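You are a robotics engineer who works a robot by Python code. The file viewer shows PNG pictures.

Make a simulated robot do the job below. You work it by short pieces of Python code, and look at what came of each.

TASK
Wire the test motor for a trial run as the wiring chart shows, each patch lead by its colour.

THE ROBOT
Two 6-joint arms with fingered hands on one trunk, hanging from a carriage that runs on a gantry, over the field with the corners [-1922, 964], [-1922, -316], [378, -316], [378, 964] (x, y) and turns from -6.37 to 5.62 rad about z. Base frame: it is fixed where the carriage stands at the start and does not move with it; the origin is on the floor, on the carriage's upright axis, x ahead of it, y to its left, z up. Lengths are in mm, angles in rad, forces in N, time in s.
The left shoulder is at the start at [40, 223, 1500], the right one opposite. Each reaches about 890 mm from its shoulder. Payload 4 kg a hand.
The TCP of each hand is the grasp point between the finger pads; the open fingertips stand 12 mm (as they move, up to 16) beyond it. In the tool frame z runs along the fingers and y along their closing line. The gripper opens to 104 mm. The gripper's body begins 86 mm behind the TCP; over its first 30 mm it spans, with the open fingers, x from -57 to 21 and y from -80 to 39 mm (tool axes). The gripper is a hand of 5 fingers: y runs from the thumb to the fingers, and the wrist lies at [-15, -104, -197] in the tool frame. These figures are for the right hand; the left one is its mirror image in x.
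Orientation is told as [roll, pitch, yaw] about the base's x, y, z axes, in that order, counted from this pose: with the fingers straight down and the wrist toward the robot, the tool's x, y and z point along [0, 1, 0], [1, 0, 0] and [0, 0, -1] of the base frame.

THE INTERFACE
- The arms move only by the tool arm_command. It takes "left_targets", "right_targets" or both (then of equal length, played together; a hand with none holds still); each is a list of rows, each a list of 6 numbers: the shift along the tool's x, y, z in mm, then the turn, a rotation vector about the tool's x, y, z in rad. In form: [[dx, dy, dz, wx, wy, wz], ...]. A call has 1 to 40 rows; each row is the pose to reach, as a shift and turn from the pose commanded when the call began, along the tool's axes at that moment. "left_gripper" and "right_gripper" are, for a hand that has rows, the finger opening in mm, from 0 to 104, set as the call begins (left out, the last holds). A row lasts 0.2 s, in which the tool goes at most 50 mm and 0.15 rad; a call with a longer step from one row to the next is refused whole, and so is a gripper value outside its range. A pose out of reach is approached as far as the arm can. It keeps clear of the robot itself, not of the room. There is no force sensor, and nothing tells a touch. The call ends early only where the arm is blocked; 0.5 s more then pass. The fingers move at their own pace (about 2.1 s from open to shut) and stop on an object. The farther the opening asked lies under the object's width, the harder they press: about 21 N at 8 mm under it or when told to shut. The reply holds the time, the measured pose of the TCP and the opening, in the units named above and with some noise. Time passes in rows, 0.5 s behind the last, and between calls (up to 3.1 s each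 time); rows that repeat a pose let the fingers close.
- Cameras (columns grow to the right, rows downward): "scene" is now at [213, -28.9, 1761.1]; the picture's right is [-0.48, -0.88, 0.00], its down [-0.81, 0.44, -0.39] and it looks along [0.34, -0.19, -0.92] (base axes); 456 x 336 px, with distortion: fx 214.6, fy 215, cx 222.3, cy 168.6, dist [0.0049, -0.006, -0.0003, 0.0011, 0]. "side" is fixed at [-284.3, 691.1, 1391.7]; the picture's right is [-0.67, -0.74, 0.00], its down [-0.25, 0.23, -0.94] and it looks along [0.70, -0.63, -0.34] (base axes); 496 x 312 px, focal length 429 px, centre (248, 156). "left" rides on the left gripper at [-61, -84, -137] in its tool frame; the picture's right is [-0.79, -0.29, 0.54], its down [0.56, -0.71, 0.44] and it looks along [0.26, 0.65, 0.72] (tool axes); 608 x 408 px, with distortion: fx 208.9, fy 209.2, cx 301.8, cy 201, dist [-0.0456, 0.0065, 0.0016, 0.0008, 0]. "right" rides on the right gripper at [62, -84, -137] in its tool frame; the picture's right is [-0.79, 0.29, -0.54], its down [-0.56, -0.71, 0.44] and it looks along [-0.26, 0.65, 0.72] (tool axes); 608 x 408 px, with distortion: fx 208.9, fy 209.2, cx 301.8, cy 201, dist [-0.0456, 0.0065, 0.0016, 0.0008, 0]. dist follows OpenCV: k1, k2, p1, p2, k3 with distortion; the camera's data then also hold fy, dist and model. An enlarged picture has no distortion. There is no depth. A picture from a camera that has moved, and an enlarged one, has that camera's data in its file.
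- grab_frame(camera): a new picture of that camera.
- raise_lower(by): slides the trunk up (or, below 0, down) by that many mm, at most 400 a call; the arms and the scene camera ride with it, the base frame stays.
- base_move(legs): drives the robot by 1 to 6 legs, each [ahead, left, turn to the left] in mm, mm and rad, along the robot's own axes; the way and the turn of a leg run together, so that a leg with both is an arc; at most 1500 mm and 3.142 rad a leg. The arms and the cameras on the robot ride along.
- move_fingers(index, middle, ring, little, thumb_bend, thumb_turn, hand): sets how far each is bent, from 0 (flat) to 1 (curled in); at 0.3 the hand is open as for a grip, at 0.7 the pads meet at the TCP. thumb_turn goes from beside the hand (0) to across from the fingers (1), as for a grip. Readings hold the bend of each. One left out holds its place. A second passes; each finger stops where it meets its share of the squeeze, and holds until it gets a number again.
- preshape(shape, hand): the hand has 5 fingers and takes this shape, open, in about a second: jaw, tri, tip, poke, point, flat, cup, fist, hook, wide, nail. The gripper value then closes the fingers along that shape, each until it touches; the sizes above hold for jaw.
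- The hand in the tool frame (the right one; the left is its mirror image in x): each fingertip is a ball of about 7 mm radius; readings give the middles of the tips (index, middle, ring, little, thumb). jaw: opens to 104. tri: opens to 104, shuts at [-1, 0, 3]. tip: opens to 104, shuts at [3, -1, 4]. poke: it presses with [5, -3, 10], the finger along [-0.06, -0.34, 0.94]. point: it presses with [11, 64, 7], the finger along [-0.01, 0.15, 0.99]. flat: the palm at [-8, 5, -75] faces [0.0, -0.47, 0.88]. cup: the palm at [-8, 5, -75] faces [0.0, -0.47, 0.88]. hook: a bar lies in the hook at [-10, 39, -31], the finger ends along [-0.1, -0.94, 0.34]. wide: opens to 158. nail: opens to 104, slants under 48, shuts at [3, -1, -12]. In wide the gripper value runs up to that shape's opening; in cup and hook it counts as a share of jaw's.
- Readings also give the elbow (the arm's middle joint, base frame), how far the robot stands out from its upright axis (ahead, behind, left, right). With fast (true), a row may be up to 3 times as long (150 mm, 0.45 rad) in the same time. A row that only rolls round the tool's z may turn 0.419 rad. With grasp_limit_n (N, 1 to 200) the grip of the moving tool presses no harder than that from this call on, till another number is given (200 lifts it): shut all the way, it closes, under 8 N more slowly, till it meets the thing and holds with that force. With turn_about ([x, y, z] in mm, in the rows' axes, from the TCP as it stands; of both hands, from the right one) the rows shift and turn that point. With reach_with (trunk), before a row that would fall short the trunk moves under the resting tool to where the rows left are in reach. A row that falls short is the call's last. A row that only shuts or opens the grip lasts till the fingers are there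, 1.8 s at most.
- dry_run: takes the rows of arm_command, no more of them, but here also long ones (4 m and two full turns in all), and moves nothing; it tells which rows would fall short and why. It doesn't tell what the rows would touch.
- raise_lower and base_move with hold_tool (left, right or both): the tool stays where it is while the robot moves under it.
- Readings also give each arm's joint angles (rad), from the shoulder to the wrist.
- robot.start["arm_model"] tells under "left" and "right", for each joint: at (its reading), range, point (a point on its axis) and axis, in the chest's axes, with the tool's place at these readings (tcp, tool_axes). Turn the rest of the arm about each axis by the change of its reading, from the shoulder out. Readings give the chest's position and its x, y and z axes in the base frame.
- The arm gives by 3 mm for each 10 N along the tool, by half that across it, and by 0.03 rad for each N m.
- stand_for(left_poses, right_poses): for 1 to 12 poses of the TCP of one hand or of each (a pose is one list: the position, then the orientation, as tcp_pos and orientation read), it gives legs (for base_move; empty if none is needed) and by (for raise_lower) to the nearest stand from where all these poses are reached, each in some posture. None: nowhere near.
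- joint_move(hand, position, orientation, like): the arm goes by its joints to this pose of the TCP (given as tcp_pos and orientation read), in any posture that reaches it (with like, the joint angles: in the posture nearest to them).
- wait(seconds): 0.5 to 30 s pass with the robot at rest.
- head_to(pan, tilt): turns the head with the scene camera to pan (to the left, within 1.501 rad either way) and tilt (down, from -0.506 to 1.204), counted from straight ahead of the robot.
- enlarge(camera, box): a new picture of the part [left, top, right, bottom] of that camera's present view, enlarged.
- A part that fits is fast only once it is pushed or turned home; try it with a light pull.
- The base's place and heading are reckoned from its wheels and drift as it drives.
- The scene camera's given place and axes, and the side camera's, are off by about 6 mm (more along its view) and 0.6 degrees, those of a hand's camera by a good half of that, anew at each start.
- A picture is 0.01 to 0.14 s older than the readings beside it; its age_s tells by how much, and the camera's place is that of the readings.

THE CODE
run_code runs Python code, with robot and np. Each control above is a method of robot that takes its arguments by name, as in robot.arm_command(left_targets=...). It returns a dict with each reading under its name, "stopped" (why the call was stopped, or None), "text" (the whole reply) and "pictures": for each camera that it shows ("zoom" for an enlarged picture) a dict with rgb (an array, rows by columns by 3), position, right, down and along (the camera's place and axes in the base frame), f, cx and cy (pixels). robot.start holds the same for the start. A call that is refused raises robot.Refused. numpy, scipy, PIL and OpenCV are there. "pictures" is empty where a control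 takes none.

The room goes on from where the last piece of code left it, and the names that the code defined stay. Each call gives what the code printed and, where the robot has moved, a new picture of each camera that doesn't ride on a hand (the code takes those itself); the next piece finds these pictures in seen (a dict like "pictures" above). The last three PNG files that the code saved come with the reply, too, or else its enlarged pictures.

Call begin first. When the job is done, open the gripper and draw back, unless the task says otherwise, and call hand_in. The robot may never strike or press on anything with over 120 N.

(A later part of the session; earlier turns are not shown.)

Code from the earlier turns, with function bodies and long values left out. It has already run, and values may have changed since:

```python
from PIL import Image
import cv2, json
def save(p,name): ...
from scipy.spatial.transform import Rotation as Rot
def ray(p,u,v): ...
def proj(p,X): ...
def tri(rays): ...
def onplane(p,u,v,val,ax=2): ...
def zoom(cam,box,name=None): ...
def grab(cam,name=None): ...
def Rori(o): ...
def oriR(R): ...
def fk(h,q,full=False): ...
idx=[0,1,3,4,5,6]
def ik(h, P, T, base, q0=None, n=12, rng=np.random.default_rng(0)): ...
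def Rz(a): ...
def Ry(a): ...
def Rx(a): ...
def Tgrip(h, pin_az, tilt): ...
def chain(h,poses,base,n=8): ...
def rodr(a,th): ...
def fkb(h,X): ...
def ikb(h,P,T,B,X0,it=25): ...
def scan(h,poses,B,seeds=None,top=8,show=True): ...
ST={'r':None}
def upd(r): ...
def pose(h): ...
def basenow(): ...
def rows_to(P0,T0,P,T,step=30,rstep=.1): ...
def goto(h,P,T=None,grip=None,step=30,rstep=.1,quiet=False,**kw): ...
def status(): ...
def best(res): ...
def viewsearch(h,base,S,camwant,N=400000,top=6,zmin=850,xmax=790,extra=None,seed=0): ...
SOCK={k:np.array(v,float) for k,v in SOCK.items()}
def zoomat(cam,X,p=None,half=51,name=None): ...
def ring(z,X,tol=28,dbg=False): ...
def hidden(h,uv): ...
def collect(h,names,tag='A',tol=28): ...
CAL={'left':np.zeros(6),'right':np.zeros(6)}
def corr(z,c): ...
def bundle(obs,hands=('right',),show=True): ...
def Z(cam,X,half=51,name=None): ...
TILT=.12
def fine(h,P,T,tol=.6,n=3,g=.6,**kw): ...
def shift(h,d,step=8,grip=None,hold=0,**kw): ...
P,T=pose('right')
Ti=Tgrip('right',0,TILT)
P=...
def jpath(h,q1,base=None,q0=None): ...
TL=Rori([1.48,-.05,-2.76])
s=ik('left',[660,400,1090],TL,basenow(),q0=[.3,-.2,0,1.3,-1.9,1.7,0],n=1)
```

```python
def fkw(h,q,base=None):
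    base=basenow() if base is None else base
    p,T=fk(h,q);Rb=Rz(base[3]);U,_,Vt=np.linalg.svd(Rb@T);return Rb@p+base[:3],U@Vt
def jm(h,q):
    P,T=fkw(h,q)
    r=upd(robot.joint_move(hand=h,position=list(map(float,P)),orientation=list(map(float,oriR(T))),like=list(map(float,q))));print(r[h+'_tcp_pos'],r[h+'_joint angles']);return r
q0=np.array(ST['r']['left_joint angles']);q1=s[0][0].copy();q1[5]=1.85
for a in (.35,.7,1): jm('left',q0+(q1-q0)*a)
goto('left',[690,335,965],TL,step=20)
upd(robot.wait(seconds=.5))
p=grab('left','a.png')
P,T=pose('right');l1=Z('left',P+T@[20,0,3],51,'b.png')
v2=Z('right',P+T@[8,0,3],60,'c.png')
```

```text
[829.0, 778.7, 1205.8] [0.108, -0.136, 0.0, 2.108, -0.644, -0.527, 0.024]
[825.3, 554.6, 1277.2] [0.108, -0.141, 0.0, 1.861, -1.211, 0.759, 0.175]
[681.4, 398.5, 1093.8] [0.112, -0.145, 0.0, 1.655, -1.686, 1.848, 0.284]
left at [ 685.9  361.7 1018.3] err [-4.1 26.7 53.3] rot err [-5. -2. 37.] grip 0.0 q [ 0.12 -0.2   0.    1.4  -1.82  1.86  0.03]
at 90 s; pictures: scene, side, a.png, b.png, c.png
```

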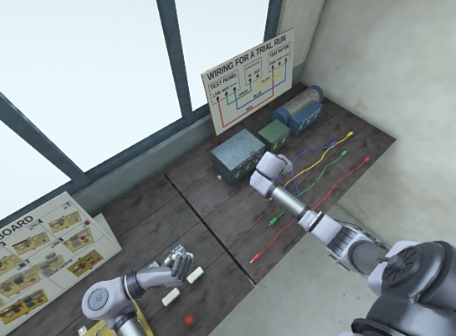

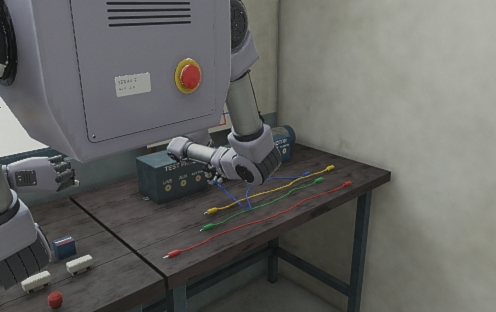

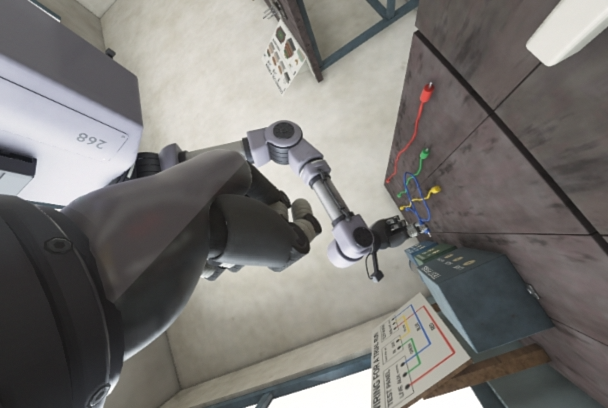

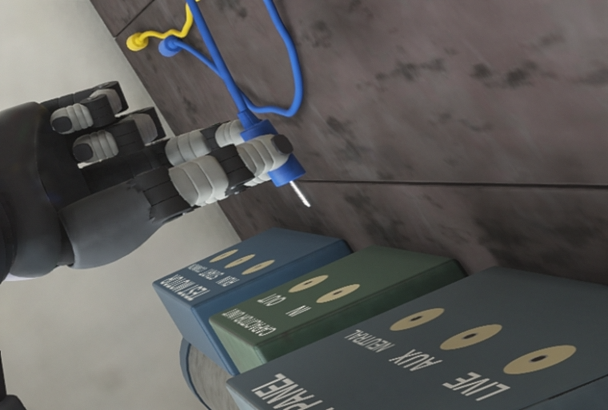

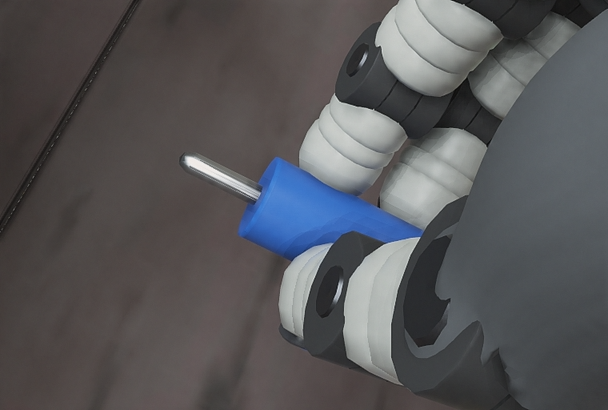

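```python
def plane(z,a,b):
    n=np.cross(ray(z,*a)[1],ray(z,*b)[1]);return n/np.linalg.norm(n)
def axis2(z1,a1,b1,z2,a2,b2):
    d=np.cross(plane(z1,a1,b1),plane(z2,a2,b2));d/=np.linalg.norm(d);return d*np.sign(d[0])
def crop(z,c,half=60,k=5,name='a.png',marks=()):
    im=Image.fromarray(np.asarray(z['rgb']).astype(np.uint8));x0,y0=int(c[0]-half),int(c[1]-half)
    im=im.crop((x0,y0,x0+2*half,y0+2*half)).resize((2*half*k,2*half*k),Image.BICUBIC);a=np.array(im)
    for g in range((x0//10+1)*10,x0+2*half,10):
        X=int((g-x0+.5)*k);cv2.line(a,(X,0),(X,8),(255,255,0),1)
        if g%20==0:cv2.putText(a,str(g),(X-12,20),0,.4,(255,255,0),1)
    for g in range((y0//10+1)*10,y0+2*half,10):
        Y=int((g-y0+.5)*k);cv2.line(a,(0,Y),(8,Y),(255,255,0),1)
        if g%20==0:cv2.putText(a,str(g),(10,Y+4),0,.4,(255,255,0),1)
    for m in marks: cv2.drawMarker(a,(int((m[0]-x0+.5)*k),int((m[1]-y0+.5)*k)),(255,0,255),cv2.MARKER_CROSS,9,1)
    Image.fromarray(a).save(name)
tipw,e=tri([ray(l1,309,206),ray(v2,183,160)]);print(tipw,e,T.T@(tipw-P))
bw,e=tri([ray(l1,291,182),ray(v2,258,193)]);print(bw,e,T.T@(bw-P))
print(axis2(l1,(309,206),(246,117),v2,(183,160),(258,193)))
for k in ['LIVE','AUX','NEU','IN','OUT']: 
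    c=ring(l1,SOCK[k],60);print(k,proj(l1,SOCK[k]),c)
crop(l1,(280,160),60,5,'a.png',[(309,206),(291,182),(246,117)])
crop(v2,(240,190),80,4,'b.png',[(183,160),(258,193)])
```

```text
[775.09 -95.85 845.85] [2.5, 2.5] [25.55 -2.05  6.76]
[762.48 -96.58 846.49] [2.2, 2.2] [13.11 -1.22  4.62]
[ 1.    0.07 -0.03]
LIVE [564.34 374.33] (np.float64(27.56197066661574), array([538.75, 359.16]), array([840.  ,  -3.73, 827.25]), array([23.07, 24.91]))
AUX [487.83 348.11] (np.float64(26.341780678385184), array([470.21, 336.52]), array([838.47, -62.59, 828.34]), array([22.83, 25.06]))
NEU [431.85 329.96] (np.float64(30.99625662155466), array([416.11, 318.87]), array([ 838.23, -127.07,  828.26]), array([22.99, 25.51]))
IN [350.23 302.48] (np.float64(38.61192972298959), array([337.33, 293.08]), array([ 837.35, -254.33,  828.45]), array([23.76, 27.67]))
OUT [320.19 292.27] (np.float64(23.07255058038478), array([337.33, 293.08]), array([ 837.15, -253.15,  828.65]), array([23.72, 27.63]))
at 90 s; pictures: a.png, b.png
```

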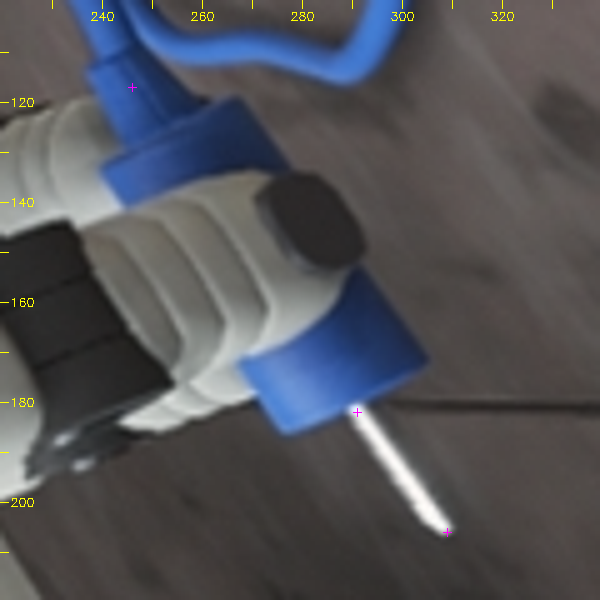

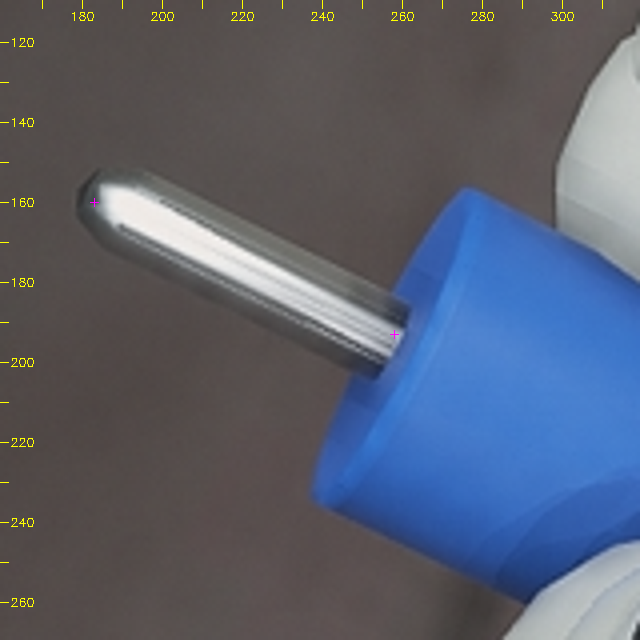

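```python
def alignto(z,pairs):
    a=np.array([ray(z,*uv)[1] for uv,X in pairs]);b=np.array([(X-z['position'])/np.linalg.norm(X-z['position']) for uv,X in pairs])
    w=np.mean(np.cross(a,b),0);R=Rot.from_rotvec(w).as_matrix();q=dict(z)
    for k in('right','down','along'):q[k]=R@z[k]
    A=np.array([z['right'],z['down'],z['along']])
    print('align res',[(proj(q,X)-uv).round(1).tolist() for uv,X in pairs]);return q,A@w
l1c,w=alignto(l1,[((538.75,359.16),SOCK['LIVE']),((470.21,336.52),SOCK['AUX']),((416.11,318.87),SOCK['NEU']),((337.33,293.08),SOCK['IN'])])
CAL['left'][3:]+=w;print(CAL)
tipw,e=tri([ray(l1c,309.5,205),ray(v2,182,159.5)]);print(tipw,e,T.T@(tipw-P))
bw,e=tri([ray(l1c,291,178.5),ray(v2,258,196)]);print(bw,e,T.T@(bw-P))
ax=axis2(l1c,(291,178.5),(253.5,126),v2,(182,159.5),(258,196));print(ax,T.T@ax)
D=np.linalg.norm(bw-v2['position']);print('dia',np.linalg.norm(ray(v2,276,156.5)[1]-ray(v2,239,235)[1])*D, 'pin',np.linalg.norm(ray(v2,230,171)[1]-ray(v2,222,187)[1])*D)
```

```text
align res [[6.1, 2.6], [-0.6, -0.3], [-1.5, -0.4], [-3.2, -1.5]]
{'left': array([ 0.  ,  0.  ,  0.  , -0.01,  0.01,  0.  ]), 'right': array([-2.97,  1.62,  1.71, -0.  ,  0.  ,  0.  ])}
[778.15 -96.72 842.81] [0.7, 0.7] [28.23 -1.19 10.15]
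[764.68 -97.   843.33] [0.8, 0.8] [14.93 -0.81  8.01]
[ 1.    0.02 -0.04] [ 0.99 -0.03  0.16]
dia 13.689369724215418 pin 2.8219204942476446
at 90 s; pictures: none, as the robot has not moved
```

```python
PIN={'tip':T.T@(tipw-P),'ax':T.T@ax}
def Tins(ax_t,az=-.005,Tref=None):
    Tref=Tgrip('right',az,TILT) if Tref is None else Tref
    a=Tref@ax_t;b=np.array([np.cos(az),np.sin(az),0]);w=np.cross(a,b)
    return Rot.from_rotvec(w/np.linalg.norm(w)*np.arcsin(np.linalg.norm(w))).as_matrix()@Tref
Ti=Tins(PIN['ax']);print(oriR(Ti))
S=SOCK['NEU'].copy()
Pt=S+[-42,0,0]-Ti@PIN['tip']
goto('right',Pt,Ti,step=8);fine('right',Pt,Ti)
upd(robot.wait(seconds=.5))
P,T=pose('right');tw=P+T@PIN['tip']
v2=Z('right',(tw+S)/2,60,'a.png');print('pred tip',proj(v2,tw),'pred hole',proj(v2,S),ring(v2,S,40,True))
l1=Z('left',(tw+S)/2,51,'b.png');print('pred tip',proj(l1,tw),'pred hole',proj(l1,S),ring(l1,S,30))
```

```text
[ 0.16  0.   -1.6 ]
right at [766.4 -95.  837.5] err [-0.3   1.47  0.25] rot err [1. 5. 6.] grip 7.8 q [ 0.03  0.41  0.    1.44 -0.26 -1.42  1.78]
fine [767.  -96.3 837.6] err [0.3  0.17 0.35] rot [-7. -1. -4.]
[838.23 -94.52 836.17] [21.23 22.32] 4.668521205381389
pred tip [431.53 258.53] pred hole [183.65 144.71] (np.float64(4.668521205381389), array([180.52, 138.77]), array([838.23, -94.52, 836.17]), array([21.23, 22.32]))
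pred tip [265.84 157.79] pred hole [323.56 243.89] (np.float64(2.178509015182801), array([324.96, 244.58]), array([838.23, -94.1 , 831.98]), array([22.18, 23.77]))
at 93 s; pictures: scene, side, a.png, b.png
```

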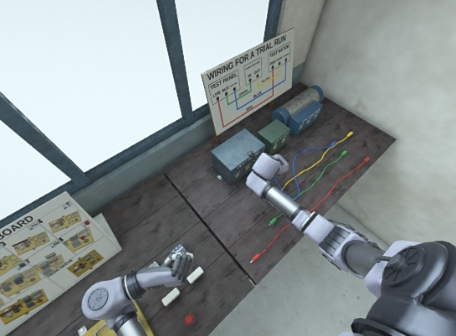

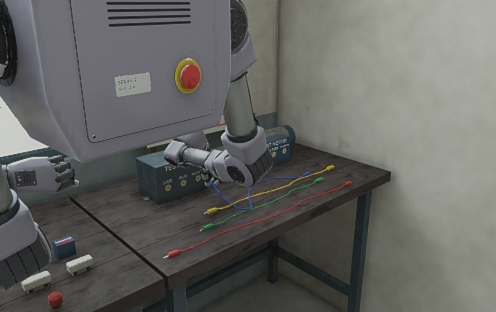

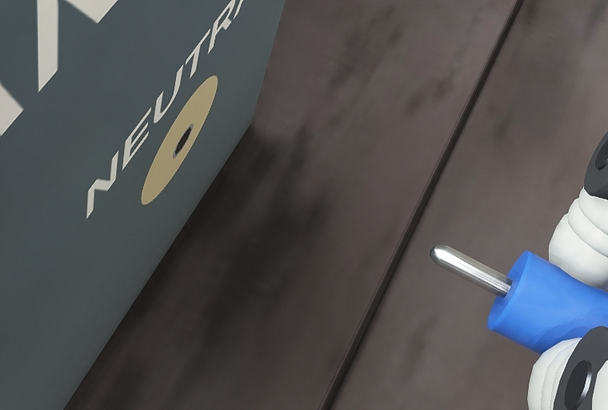

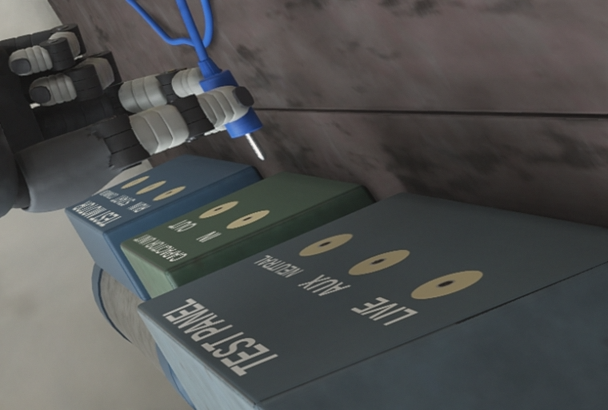

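```python
crop(l1,(270,160),40,7,'a.png',[(263,159)])
crop(v2,(470,270),70,4,'b.png',[(433,252)])
tw2,e=tri([ray(l1,263,159),ray(v2,433,252)]);print(tw2,e,T.T@(tw2-P))
h2,e=tri([ray(l1,324.96,244.58),ray(v2,180.52,138.77)]);print(h2,e,h2-tw2)
```

```text
[796.82 -96.87 833.49] [0.1, 0.1] [28.62 -0.63  9.06]
[839.08 -97.31 831.31] [0.1, 0.1] [42.26 -0.44 -2.18]
at 93 s; pictures: a.png, b.png
```

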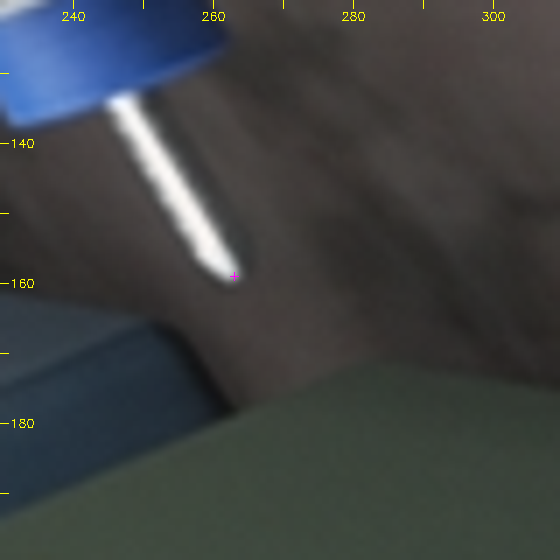

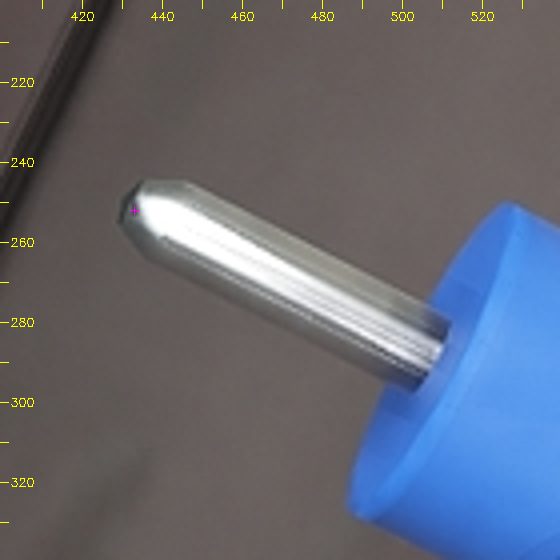

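```python
PIN['tip']=T.T@(tw2-P);S=h2.copy();Ti=T.copy()
def tipnow(h='right'):
    P,T=pose(h);return P+T@PIN['tip']
def tipto(X,h='right',step=6):
    shift(h,np.array(X)-tipnow(h),step=step,hold=1);print('tip-S',tipnow(h)-S)
tipto(S+[-20,0,0]);tipto(S+[-4,0,0],step=4)
l1=Z('left',S,51);crop(l1,proj(l1,S),50,6,'a.png',[proj(l1,tipnow()),proj(l1,S)])
s1=Z('side',S,41);crop(s1,(248,156),60,5,'b.png')
P,T=pose('right');v2=Z('right',tipnow(),60,'c.png');print(proj(v2,tipnow()))
```

```text
right at [787.2 -95.9 833.8] moved [20.1  0.5 -3.9] rot [0. 0. 0.] grip 7.8
tip-S [-22.16   0.94  -1.72]
right at [805.6 -97.7 835. ] moved [18.4 -1.8  1.2] rot [0. 0. 0.] grip 8.1
tip-S [-3.76 -0.86 -0.52]
[305.95 202.99]
at 96 s; pictures: scene, side, a.png, b.png, c.png
```

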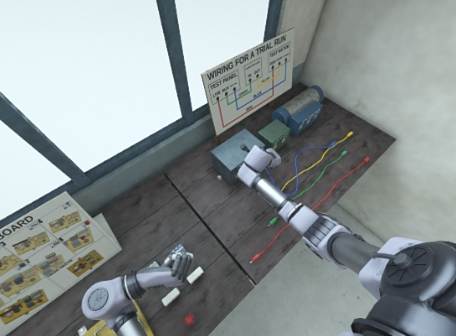

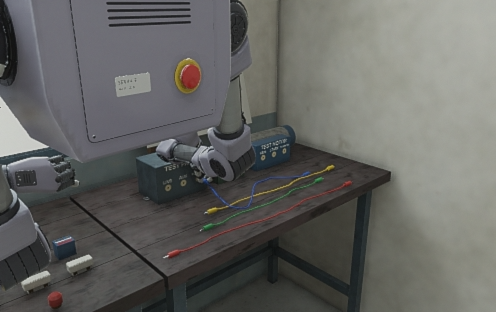

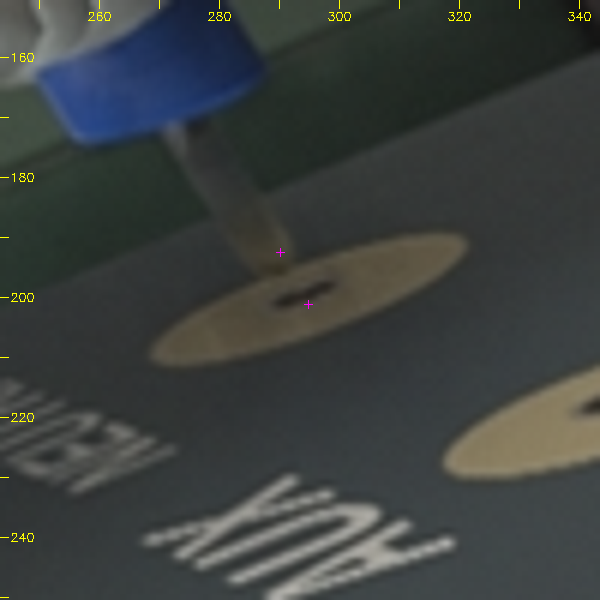

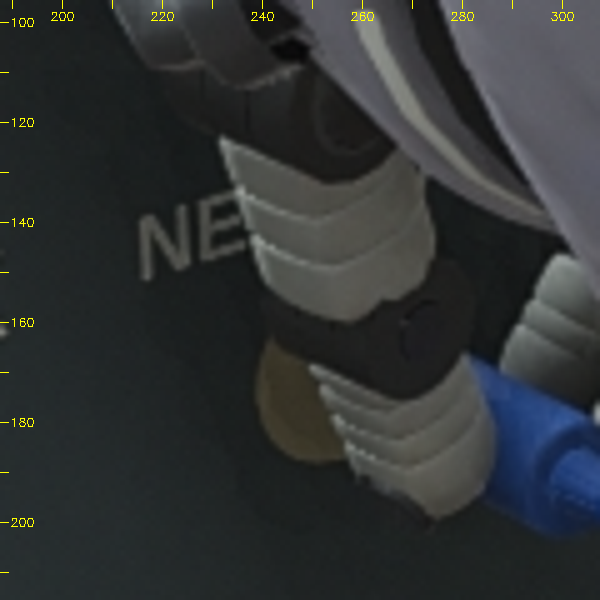

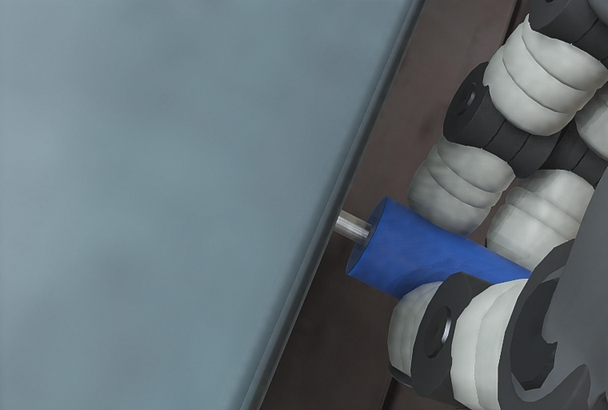

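```python
shift('right',[1,.8,-.6],hold=1);print(tipnow()-S)
l1=Z('left',S,51);crop(l1,proj(l1,S),50,6,'a.png',[proj(l1,tipnow()),proj(l1,S)])
shift('right',[7,0,0],step=2,hold=1);print(tipnow()-S,ST['r']['right_fingertips'])
l1=Z('left',S,51);crop(l1,proj(l1,S)-[15,20],50,6,'b.png',[proj(l1,tipnow()),proj(l1,S)])
P,T=pose('right');v2=Z('right',tipnow(),60,'c.png');print(proj(v2,tipnow()))
```

```text
right at [806.1 -97.4 836.3] moved [0.5 0.3 1.3] rot [0. 0. 0.] grip 8.1
[-3.26 -0.56  0.78]
right at [813.  -97.  836.2] moved [ 6.9  0.4 -0.1] rot [ 0.  2. -0.] grip 8.0
[ 3.64 -0.16  0.62] [[6.1, 10.2, 3.9], [-10.4, 11.2, 4.3], [-26.6, -4.9, -65.2], [-43.9, -6.9, -70.9], [-0.9, -12.4, 3.3]]
[306.43 204.78]
at 97 s; pictures: scene, side, a.png, b.png, c.png
```

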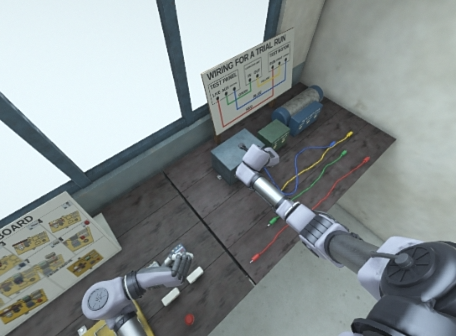

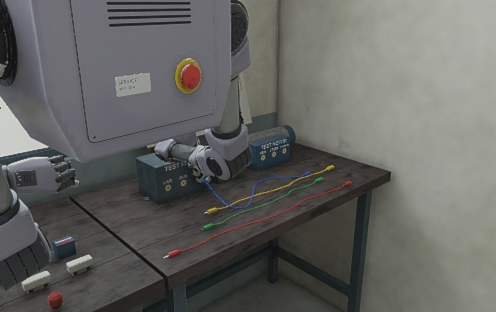

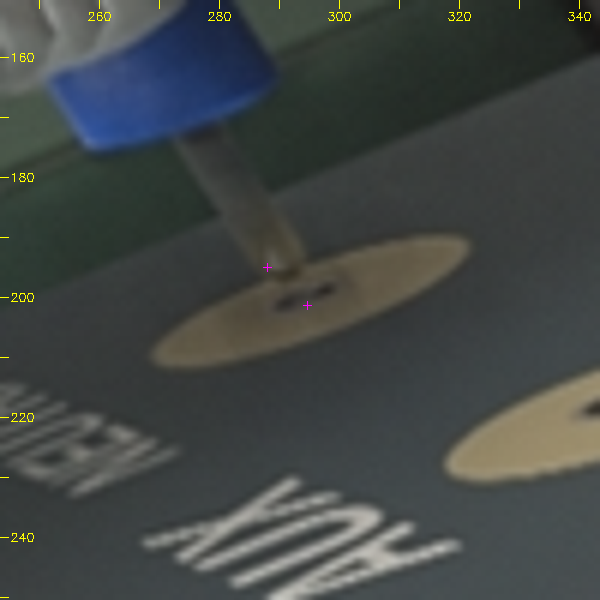

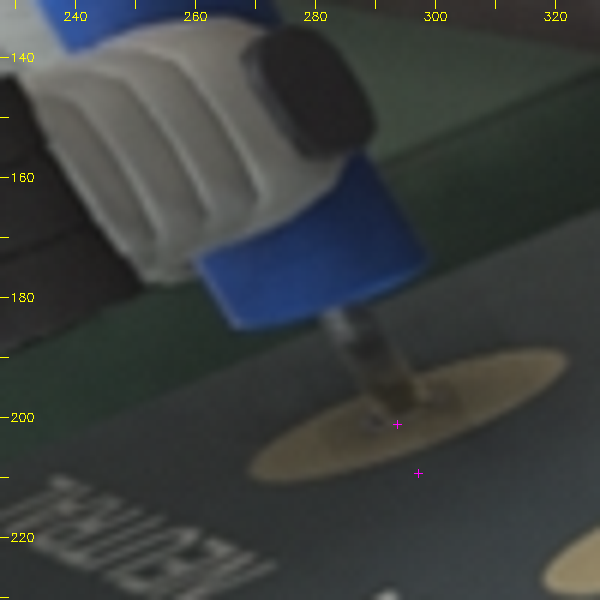

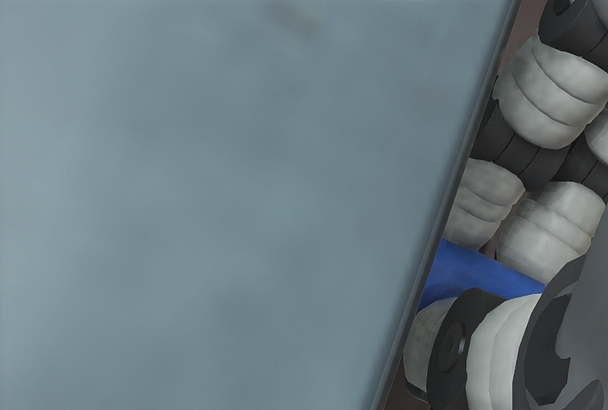

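```python
shift('right',[6,0,0],step=2,hold=1);print(tipnow()-S,ST['r']['right_fingertips'])
l1=Z('left',S,51);crop(l1,proj(l1,S)-[15,20],50,6,'a.png')
shift('right',[6,0,0],step=2,hold=1);print(tipnow()-S,ST['r']['right_fingertips'])
l1=Z('left',S,51,'c.png');crop(l1,proj(l1,S)-[15,20],50,6,'b.png')
```

```text
right at [816.4 -97.1 835.1] moved [ 3.4 -0.1 -1.1] rot [-1.  3. -2.] grip 8.0
[ 7.02 -0.33 -0.57] [[6.1, 10.2, 3.9], [-9.7, 11.6, 3.1], [-26.6, -4.9, -65.2], [-43.9, -6.9, -70.9], [-0.9, -12.4, 3.3]]
right at [818.8 -97.  834.3] moved [ 2.4  0.1 -0.8] rot [-1.  6. -1.] grip 8.1
[ 9.39 -0.26 -1.55] [[6.1, 10.2, 3.9], [-9.7, 11.6, 3.1], [-26.6, -4.9, -65.2], [-43.9, -6.9, -70.9], [-1.6, -13.4, 3.4]]
at 100 s; pictures: scene, side, a.png, c.png, b.png
```

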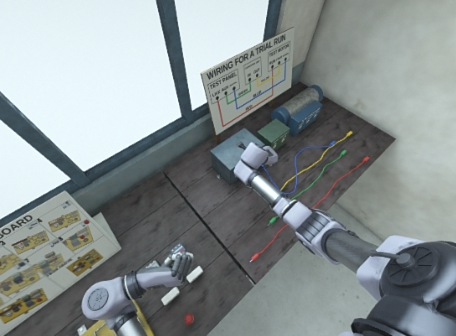

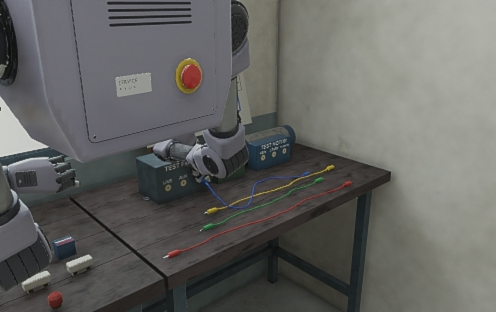

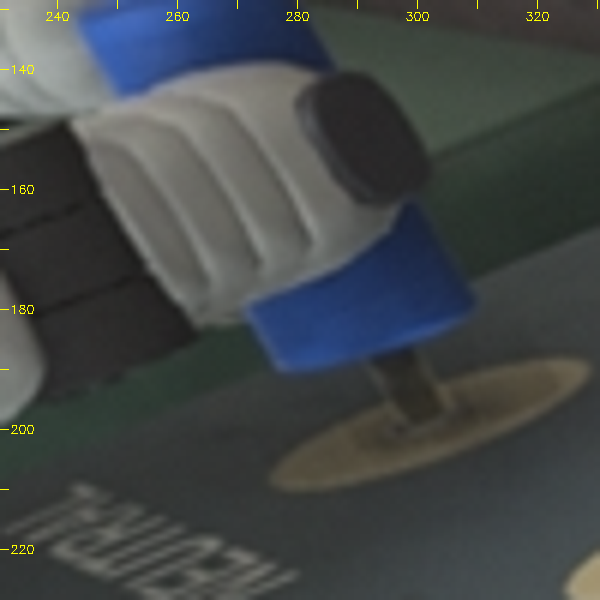

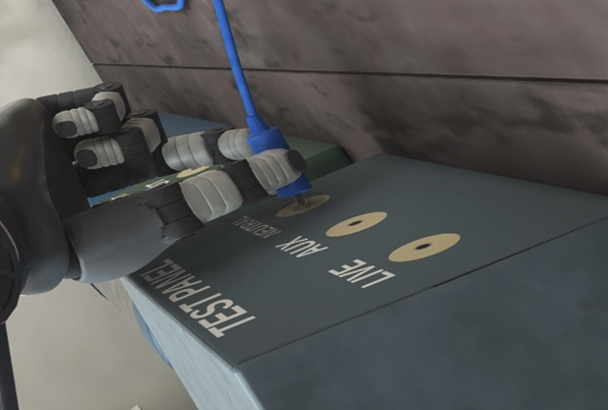

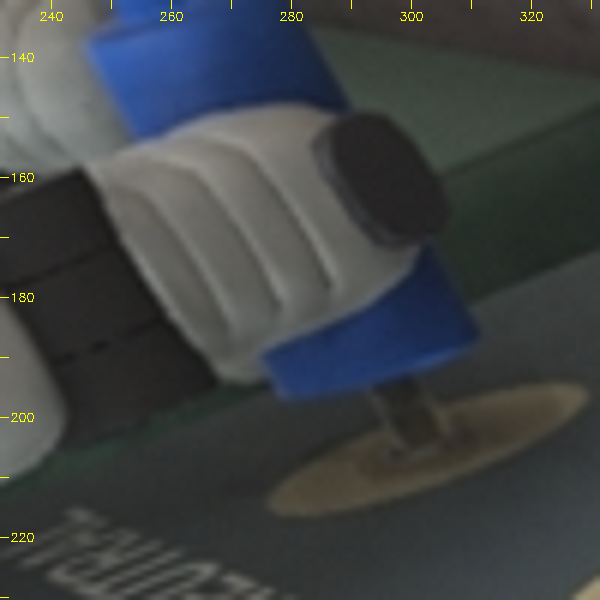

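```python
def ang(v): return np.degrees(np.arctan2(v[0],v[1]))
print('xdir',proj(l1,S)-proj(l1,S-[10,0,0]),ang(proj(l1,S)-proj(l1,S-[10,0,0])),'zdir',proj(l1,S+[0,0,10])-proj(l1,S),'ydir',proj(l1,S+[0,10,0])-proj(l1,S))
shift('right',[-4,0,1.2],step=2,hold=1);print(tipnow()-S,ST['r']['right_fingertips'])
l1=Z('left',S,51);crop(l1,proj(l1,S)-[20,35],60,6,'a.png',[proj(l1,S-[d,0,0]) for d in (0,10,20,30,40)])
s1=Z('side',S,41);crop(s1,(270,176),70,5,'b.png',[proj(s1,S-[d,0,0]) for d in (0,10,20,30,40)])
P,T=pose('right');v2=Z('right',P,60,'c.png')
```

```text
xdir [13.68 21.03] 33.05254771509219 zdir [-22.58   9.38] ydir [8.   2.72]
right at [818.1 -96.3 834.8] moved [-0.7  0.7  0.5] rot [ 2. -4.  1.] grip 8.2
[ 8.71  0.48 -0.93] [[6.1, 10.2, 3.9], [-10.1, 10.6, 3.5], [-26.6, -4.9, -65.2], [-43.9, -6.9, -70.9], [0.2, -11.5, 2.9]]
at 100 s; pictures: scene, side, a.png, b.png, c.png
```

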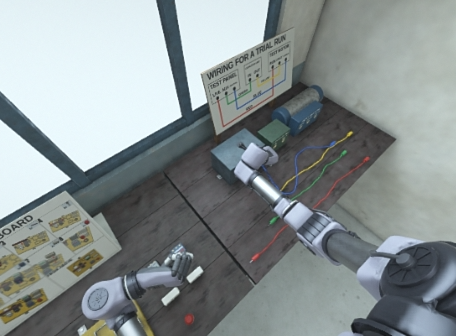

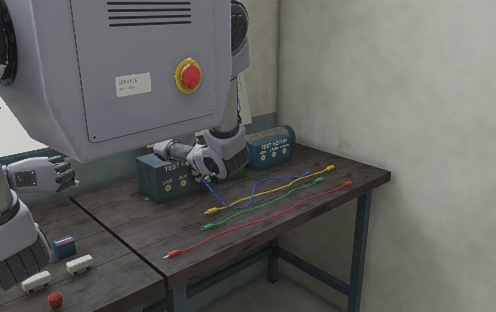

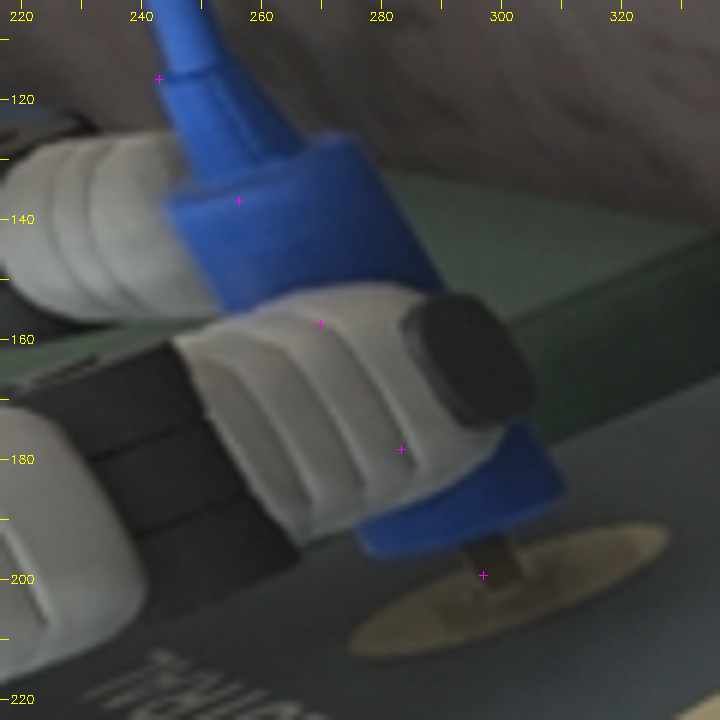

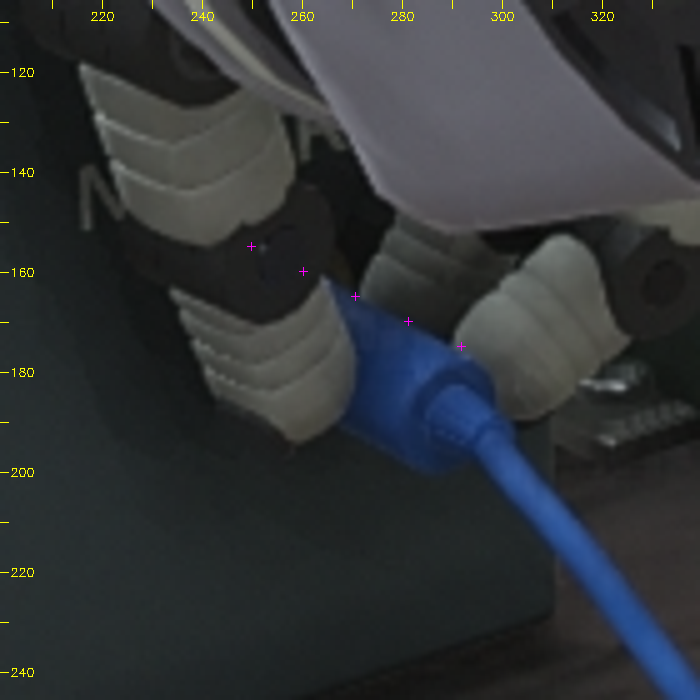

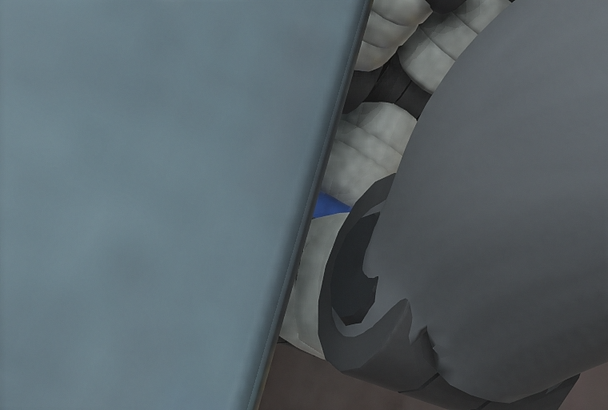

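```python
shift('right',[4,0,1.0],step=1.5,hold=3);print(tipnow()-S,ST['r']['right_fingertips'])
l1=Z('left',S,51);crop(l1,proj(l1,S)-[20,35],60,6,'a.png')
shift('right',[3,0,0],step=1.5,hold=3);print(tipnow()-S,ST['r']['right_fingertips'])
l1=Z('left',S,51,'c.png');crop(l1,proj(l1,S)-[20,35],60,6,'b.png')
```

```text
right at [819.5 -96.2 835.5] moved [1.4 0.1 0.7] rot [0. 5. 1.] grip 8.1
[10.09  0.61 -0.38] [[6.1, 10.2, 3.9], [-10.1, 10.6, 3.5], [-26.6, -4.9, -65.2], [-43.9, -6.9, -70.9], [0.2, -11.5, 2.9]]
right at [820.7 -96.2 835.9] moved [1.2 0.  0.4] rot [0. 0. 0.] grip 8.2
[11.29  0.61  0.02] [[6.1, 10.2, 3.9], [-10.1, 10.6, 3.5], [-26.6, -4.9, -65.2], [-43.9, -6.9, -70.9], [-1.4, -11.4, 3.0]]
at 103 s; pictures: scene, side, a.png, c.png, b.png
```

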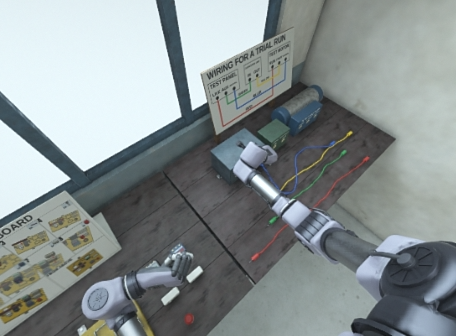

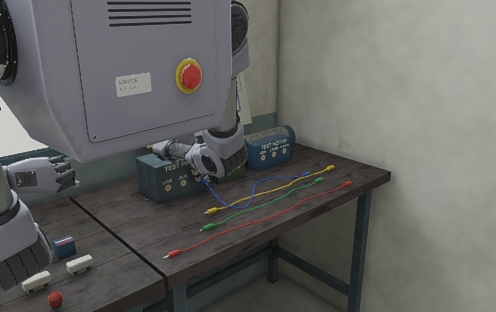

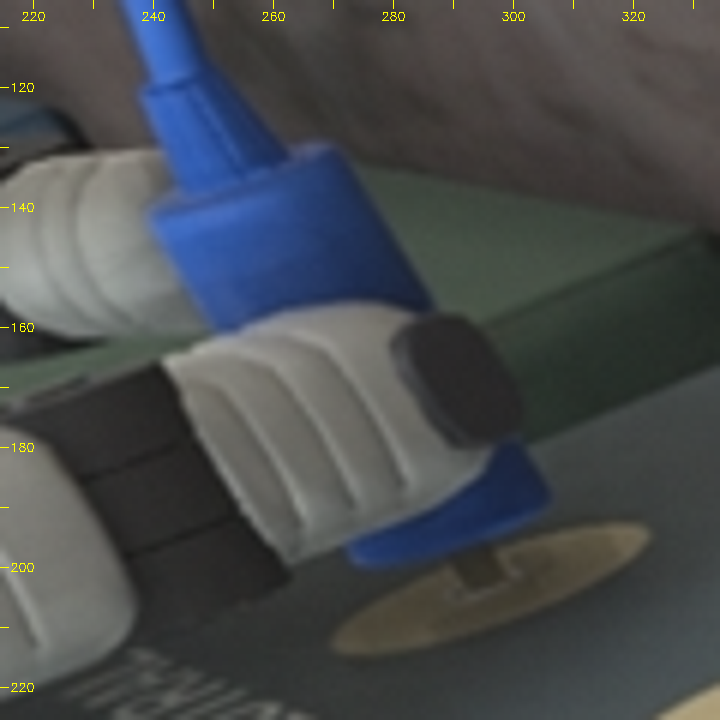

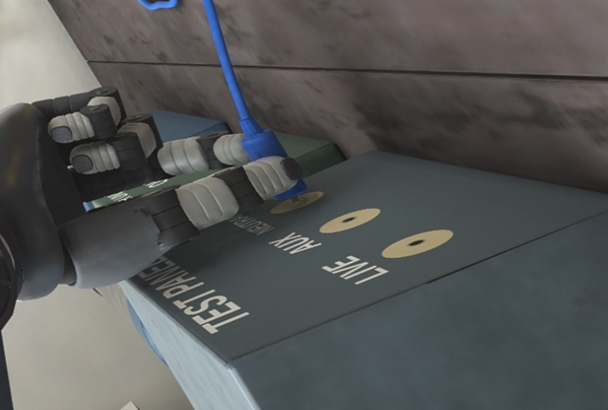

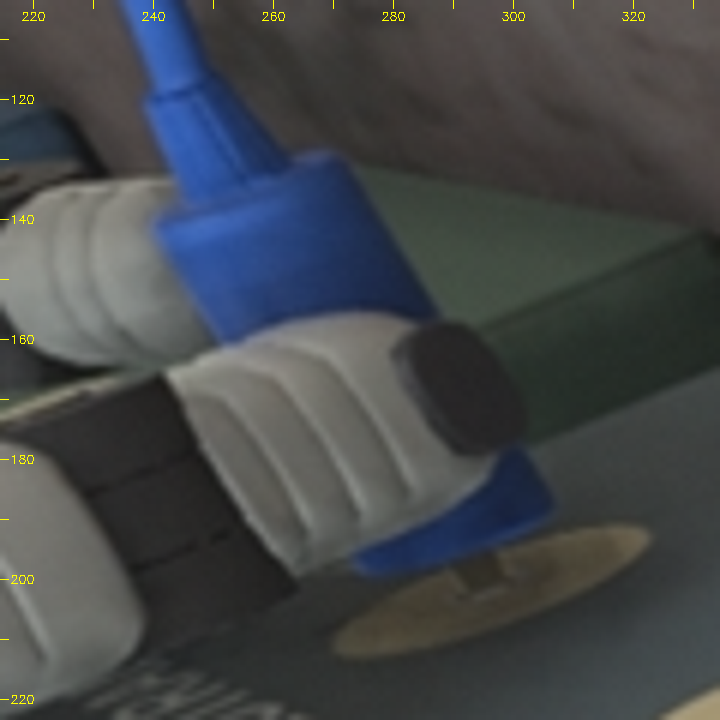

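```python
l1c=l1
P,T=pose('right')
print('ring',ring(l1,SOCK['AUX'],40),proj(l1,SOCK['AUX']))
l1c,w=alignto(l1,[((298,202.5),S),((350,221),SOCK['AUX']+[.8,-1,-.5])])
for uv,ys in [((40,297),(-50,-60)),((100,283),(-40,-55)),((130,277),(-35,-55)),((170,250),(-35,-50)),((200,232),(-30,-40)),((235,213),(-20,-30)),((265,198),(-14,-20))]:
    print(uv,[(onplane(l1c,*uv,P[1]-y,1)-S).round(1) for y in ys])
shift('right',[-6,0,0],step=2,hold=2);print(tipnow()-S,ST['r']['right_fingertips'])
l2=Z('left',S+[0,0,60],70,'a.png')
s1=Z('side',S+[0,0,50],41,'b.png')
h1=Z('scene',S+[0,0,50],38,'c.png')
```

```text
ring (np.float64(5.732413998013919), array([349.15, 220.24]), array([838.47, -30.97, 833.18]), array([21.62, 22.61])) [348.11 216.56]
align res [[-1.1, 0.2], [1.2, -0.2]]
(40, 297) [array([-15.7,  51.1, 117.5]), array([-17.9,  61.1, 117.8])]
(100, 283) [array([-9.6, 41.1, 92.6]), array([-12.9,  56.1,  93.6])]
(130, 277) [array([-6.2, 36.1, 80.3]), array([-10.7,  56.1,  82.1])]
(170, 250) [array([-9.9, 36.1, 60.5]), array([-13.2,  51.1,  62.3])]
(200, 232) [array([-10.8,  31.1,  45.6]), array([-13. ,  41.1,  47.1])]
(235, 213) [array([-10.3,  21.1,  27.8]), array([-12.4,  31.1,  29.5])]
(265, 198) [array([-9.9, 15.1, 13. ]), array([-11.2,  21.1,  14.2])]
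right at [820.8 -97.1 835.7] moved [ 0.1 -0.9 -0.2] rot [ 2. -9.  0.] grip 8.2
[11.43 -0.28  0.09] [[6.1, 10.2, 3.9], [-10.1, 10.6, 3.5], [-26.6, -4.9, -65.2], [-43.9, -6.9, -70.9], [0.6, -12.3, 2.9]]
at 104 s; pictures: scene, side, a.png, b.png, c.png
```

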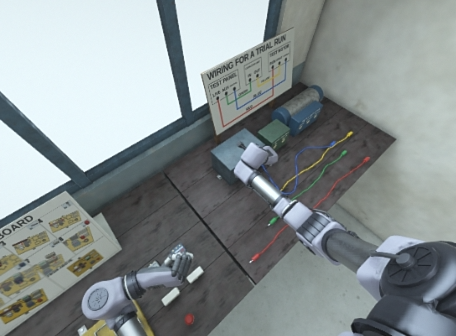

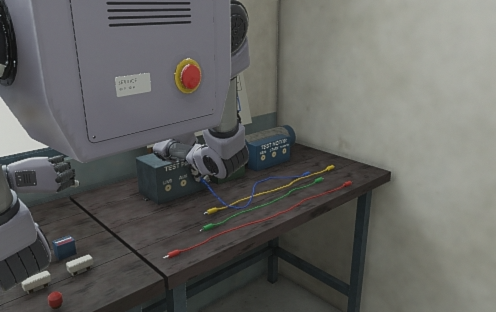

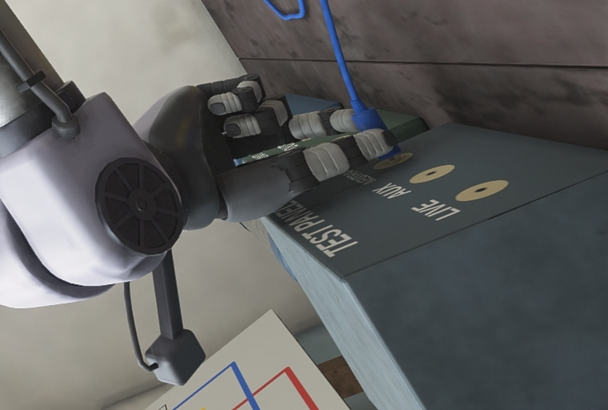

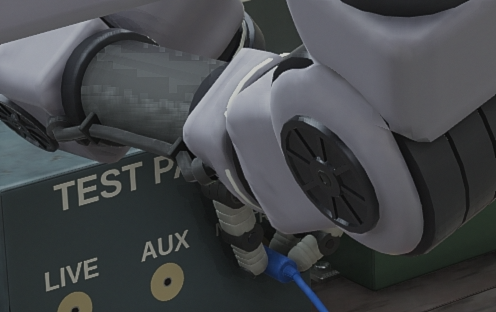

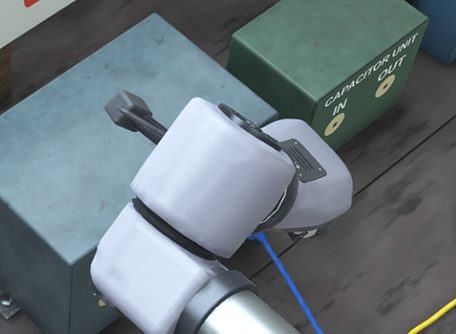

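```python
shift('right',[-1.5,0,0],hold=1)
shift('right',[0,0,0],grip=30,hold=5)
l1=Z('left',S,51);crop(l1,proj(l1,S)-[20,35],60,6,'a.png')
shift('right',[-20,0,25],step=8)
shift('right',[-25,0,0],step=8,hold=1)
l1=Z('left',S,51);crop(l1,proj(l1,S)-[20,35],60,6,'b.png')
v2=Z('right',S-[15,0,0],51,'c.png')
```

```text
right at [820.7 -97.  835.8] moved [-0.1  0.1  0.1] rot [ 1. -0. -0.] grip 8.2
right at [822.4 -97.2 837.5] moved [ 1.7 -0.2  1.7] rot [-1. -3.  0.] grip 29.3
right at [801.3 -96.9 862.2] moved [-21.1   0.3  24.7] rot [0. 0. 0.] grip 29.3
right at [776.  -97.7 861.4] moved [-25.3  -0.8  -0.8] rot [-1. -1. -2.] grip 29.3
at 110 s; pictures: scene, side, a.png, b.png, c.png
```

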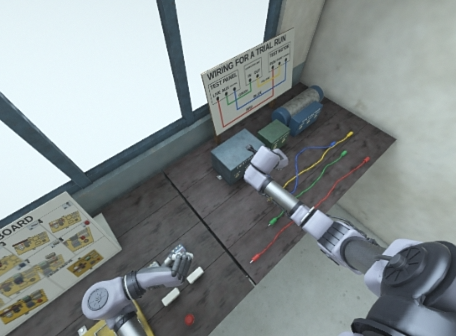

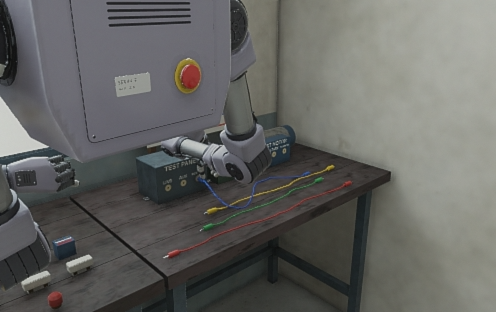

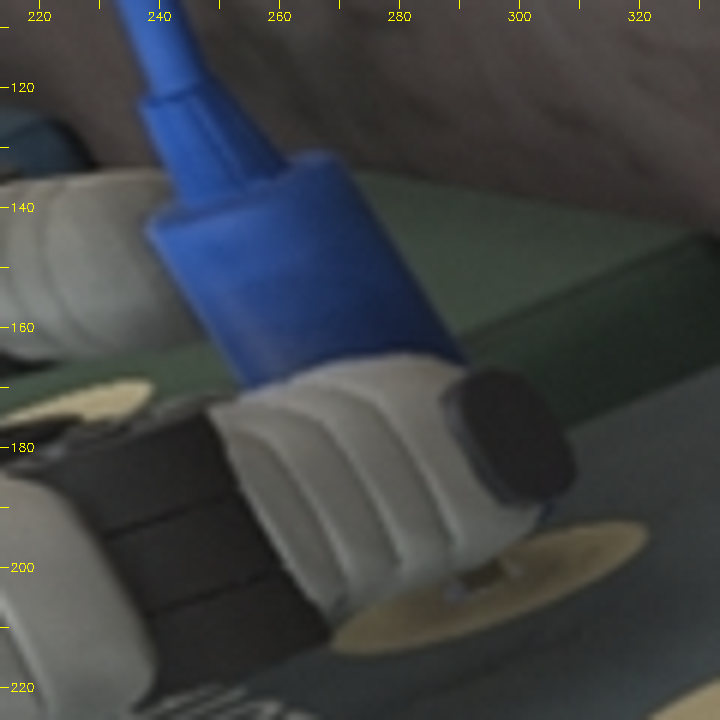

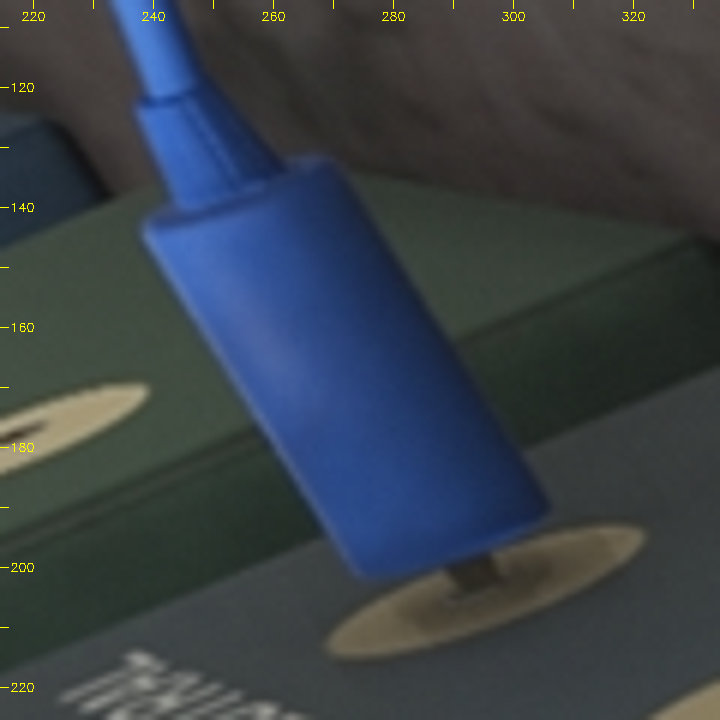

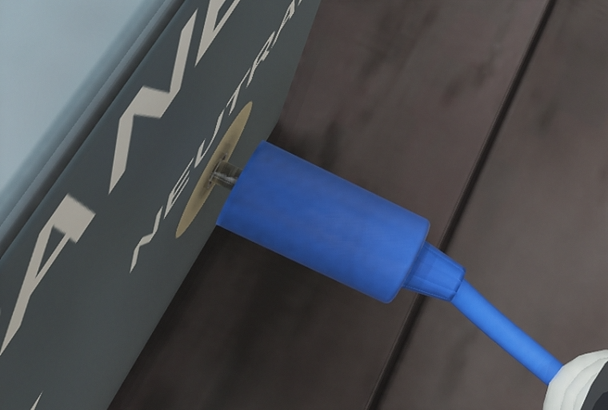

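```python
P,T=pose('right')
for uv in [(217,171),(241,184),(410,261)]: print(onplane(v2,*uv,S[2])-S)
shift('right',[30,0,-12],step=8)
shift('right',[12,.2,-15],step=5,hold=1)
shift('right',[0,0,0],grip=4,hold=6);print(ST['r']['right_fingertips'])
def look(n,S_=None):
    S_=S if S_ is None else S_
    l=Z('left',S_,51);crop(l,proj(l,S_)-[20,30],55,6,n);return l
look('a.png')
shift('right',[4,0,0],step=1,hold=2)
look('b.png')
shift('right',[3,0,0],step=1,hold=2)
look('c.png');
```

```text
[-0.97  1.26  0.  ]
[-4.9   1.57  0.  ]
[-32.26   1.64   0.  ]
right at [806.3 -97.  850.5] moved [ 30.3   0.7 -10.9] rot [0. 2. 3.] grip 29.3
right at [819.7 -97.  835.5] moved [ 13.4   0.  -15. ] rot [0. 0. 0.] grip 29.3
right at [819.6 -96.6 836.8] moved [-0.1  0.4  1.3] rot [-0. -2.  0.] grip 8.5
[[5.8, 10.2, 3.1], [-9.0, 11.2, 4.1], [-26.8, -3.8, -65.6], [-43.5, -7.3, -70.6], [0.2, -12.1, 2.7]]
right at [819.9 -96.1 835.7] moved [ 0.3  0.5 -1.1] rot [ 0.  4. -3.] grip 9.5
right at [820.3 -95.8 835.2] moved [ 0.4  0.3 -0.5] rot [1. 3. 1.] grip 9.6
at 118 s; pictures: scene, side, a.png, b.png, c.png
```

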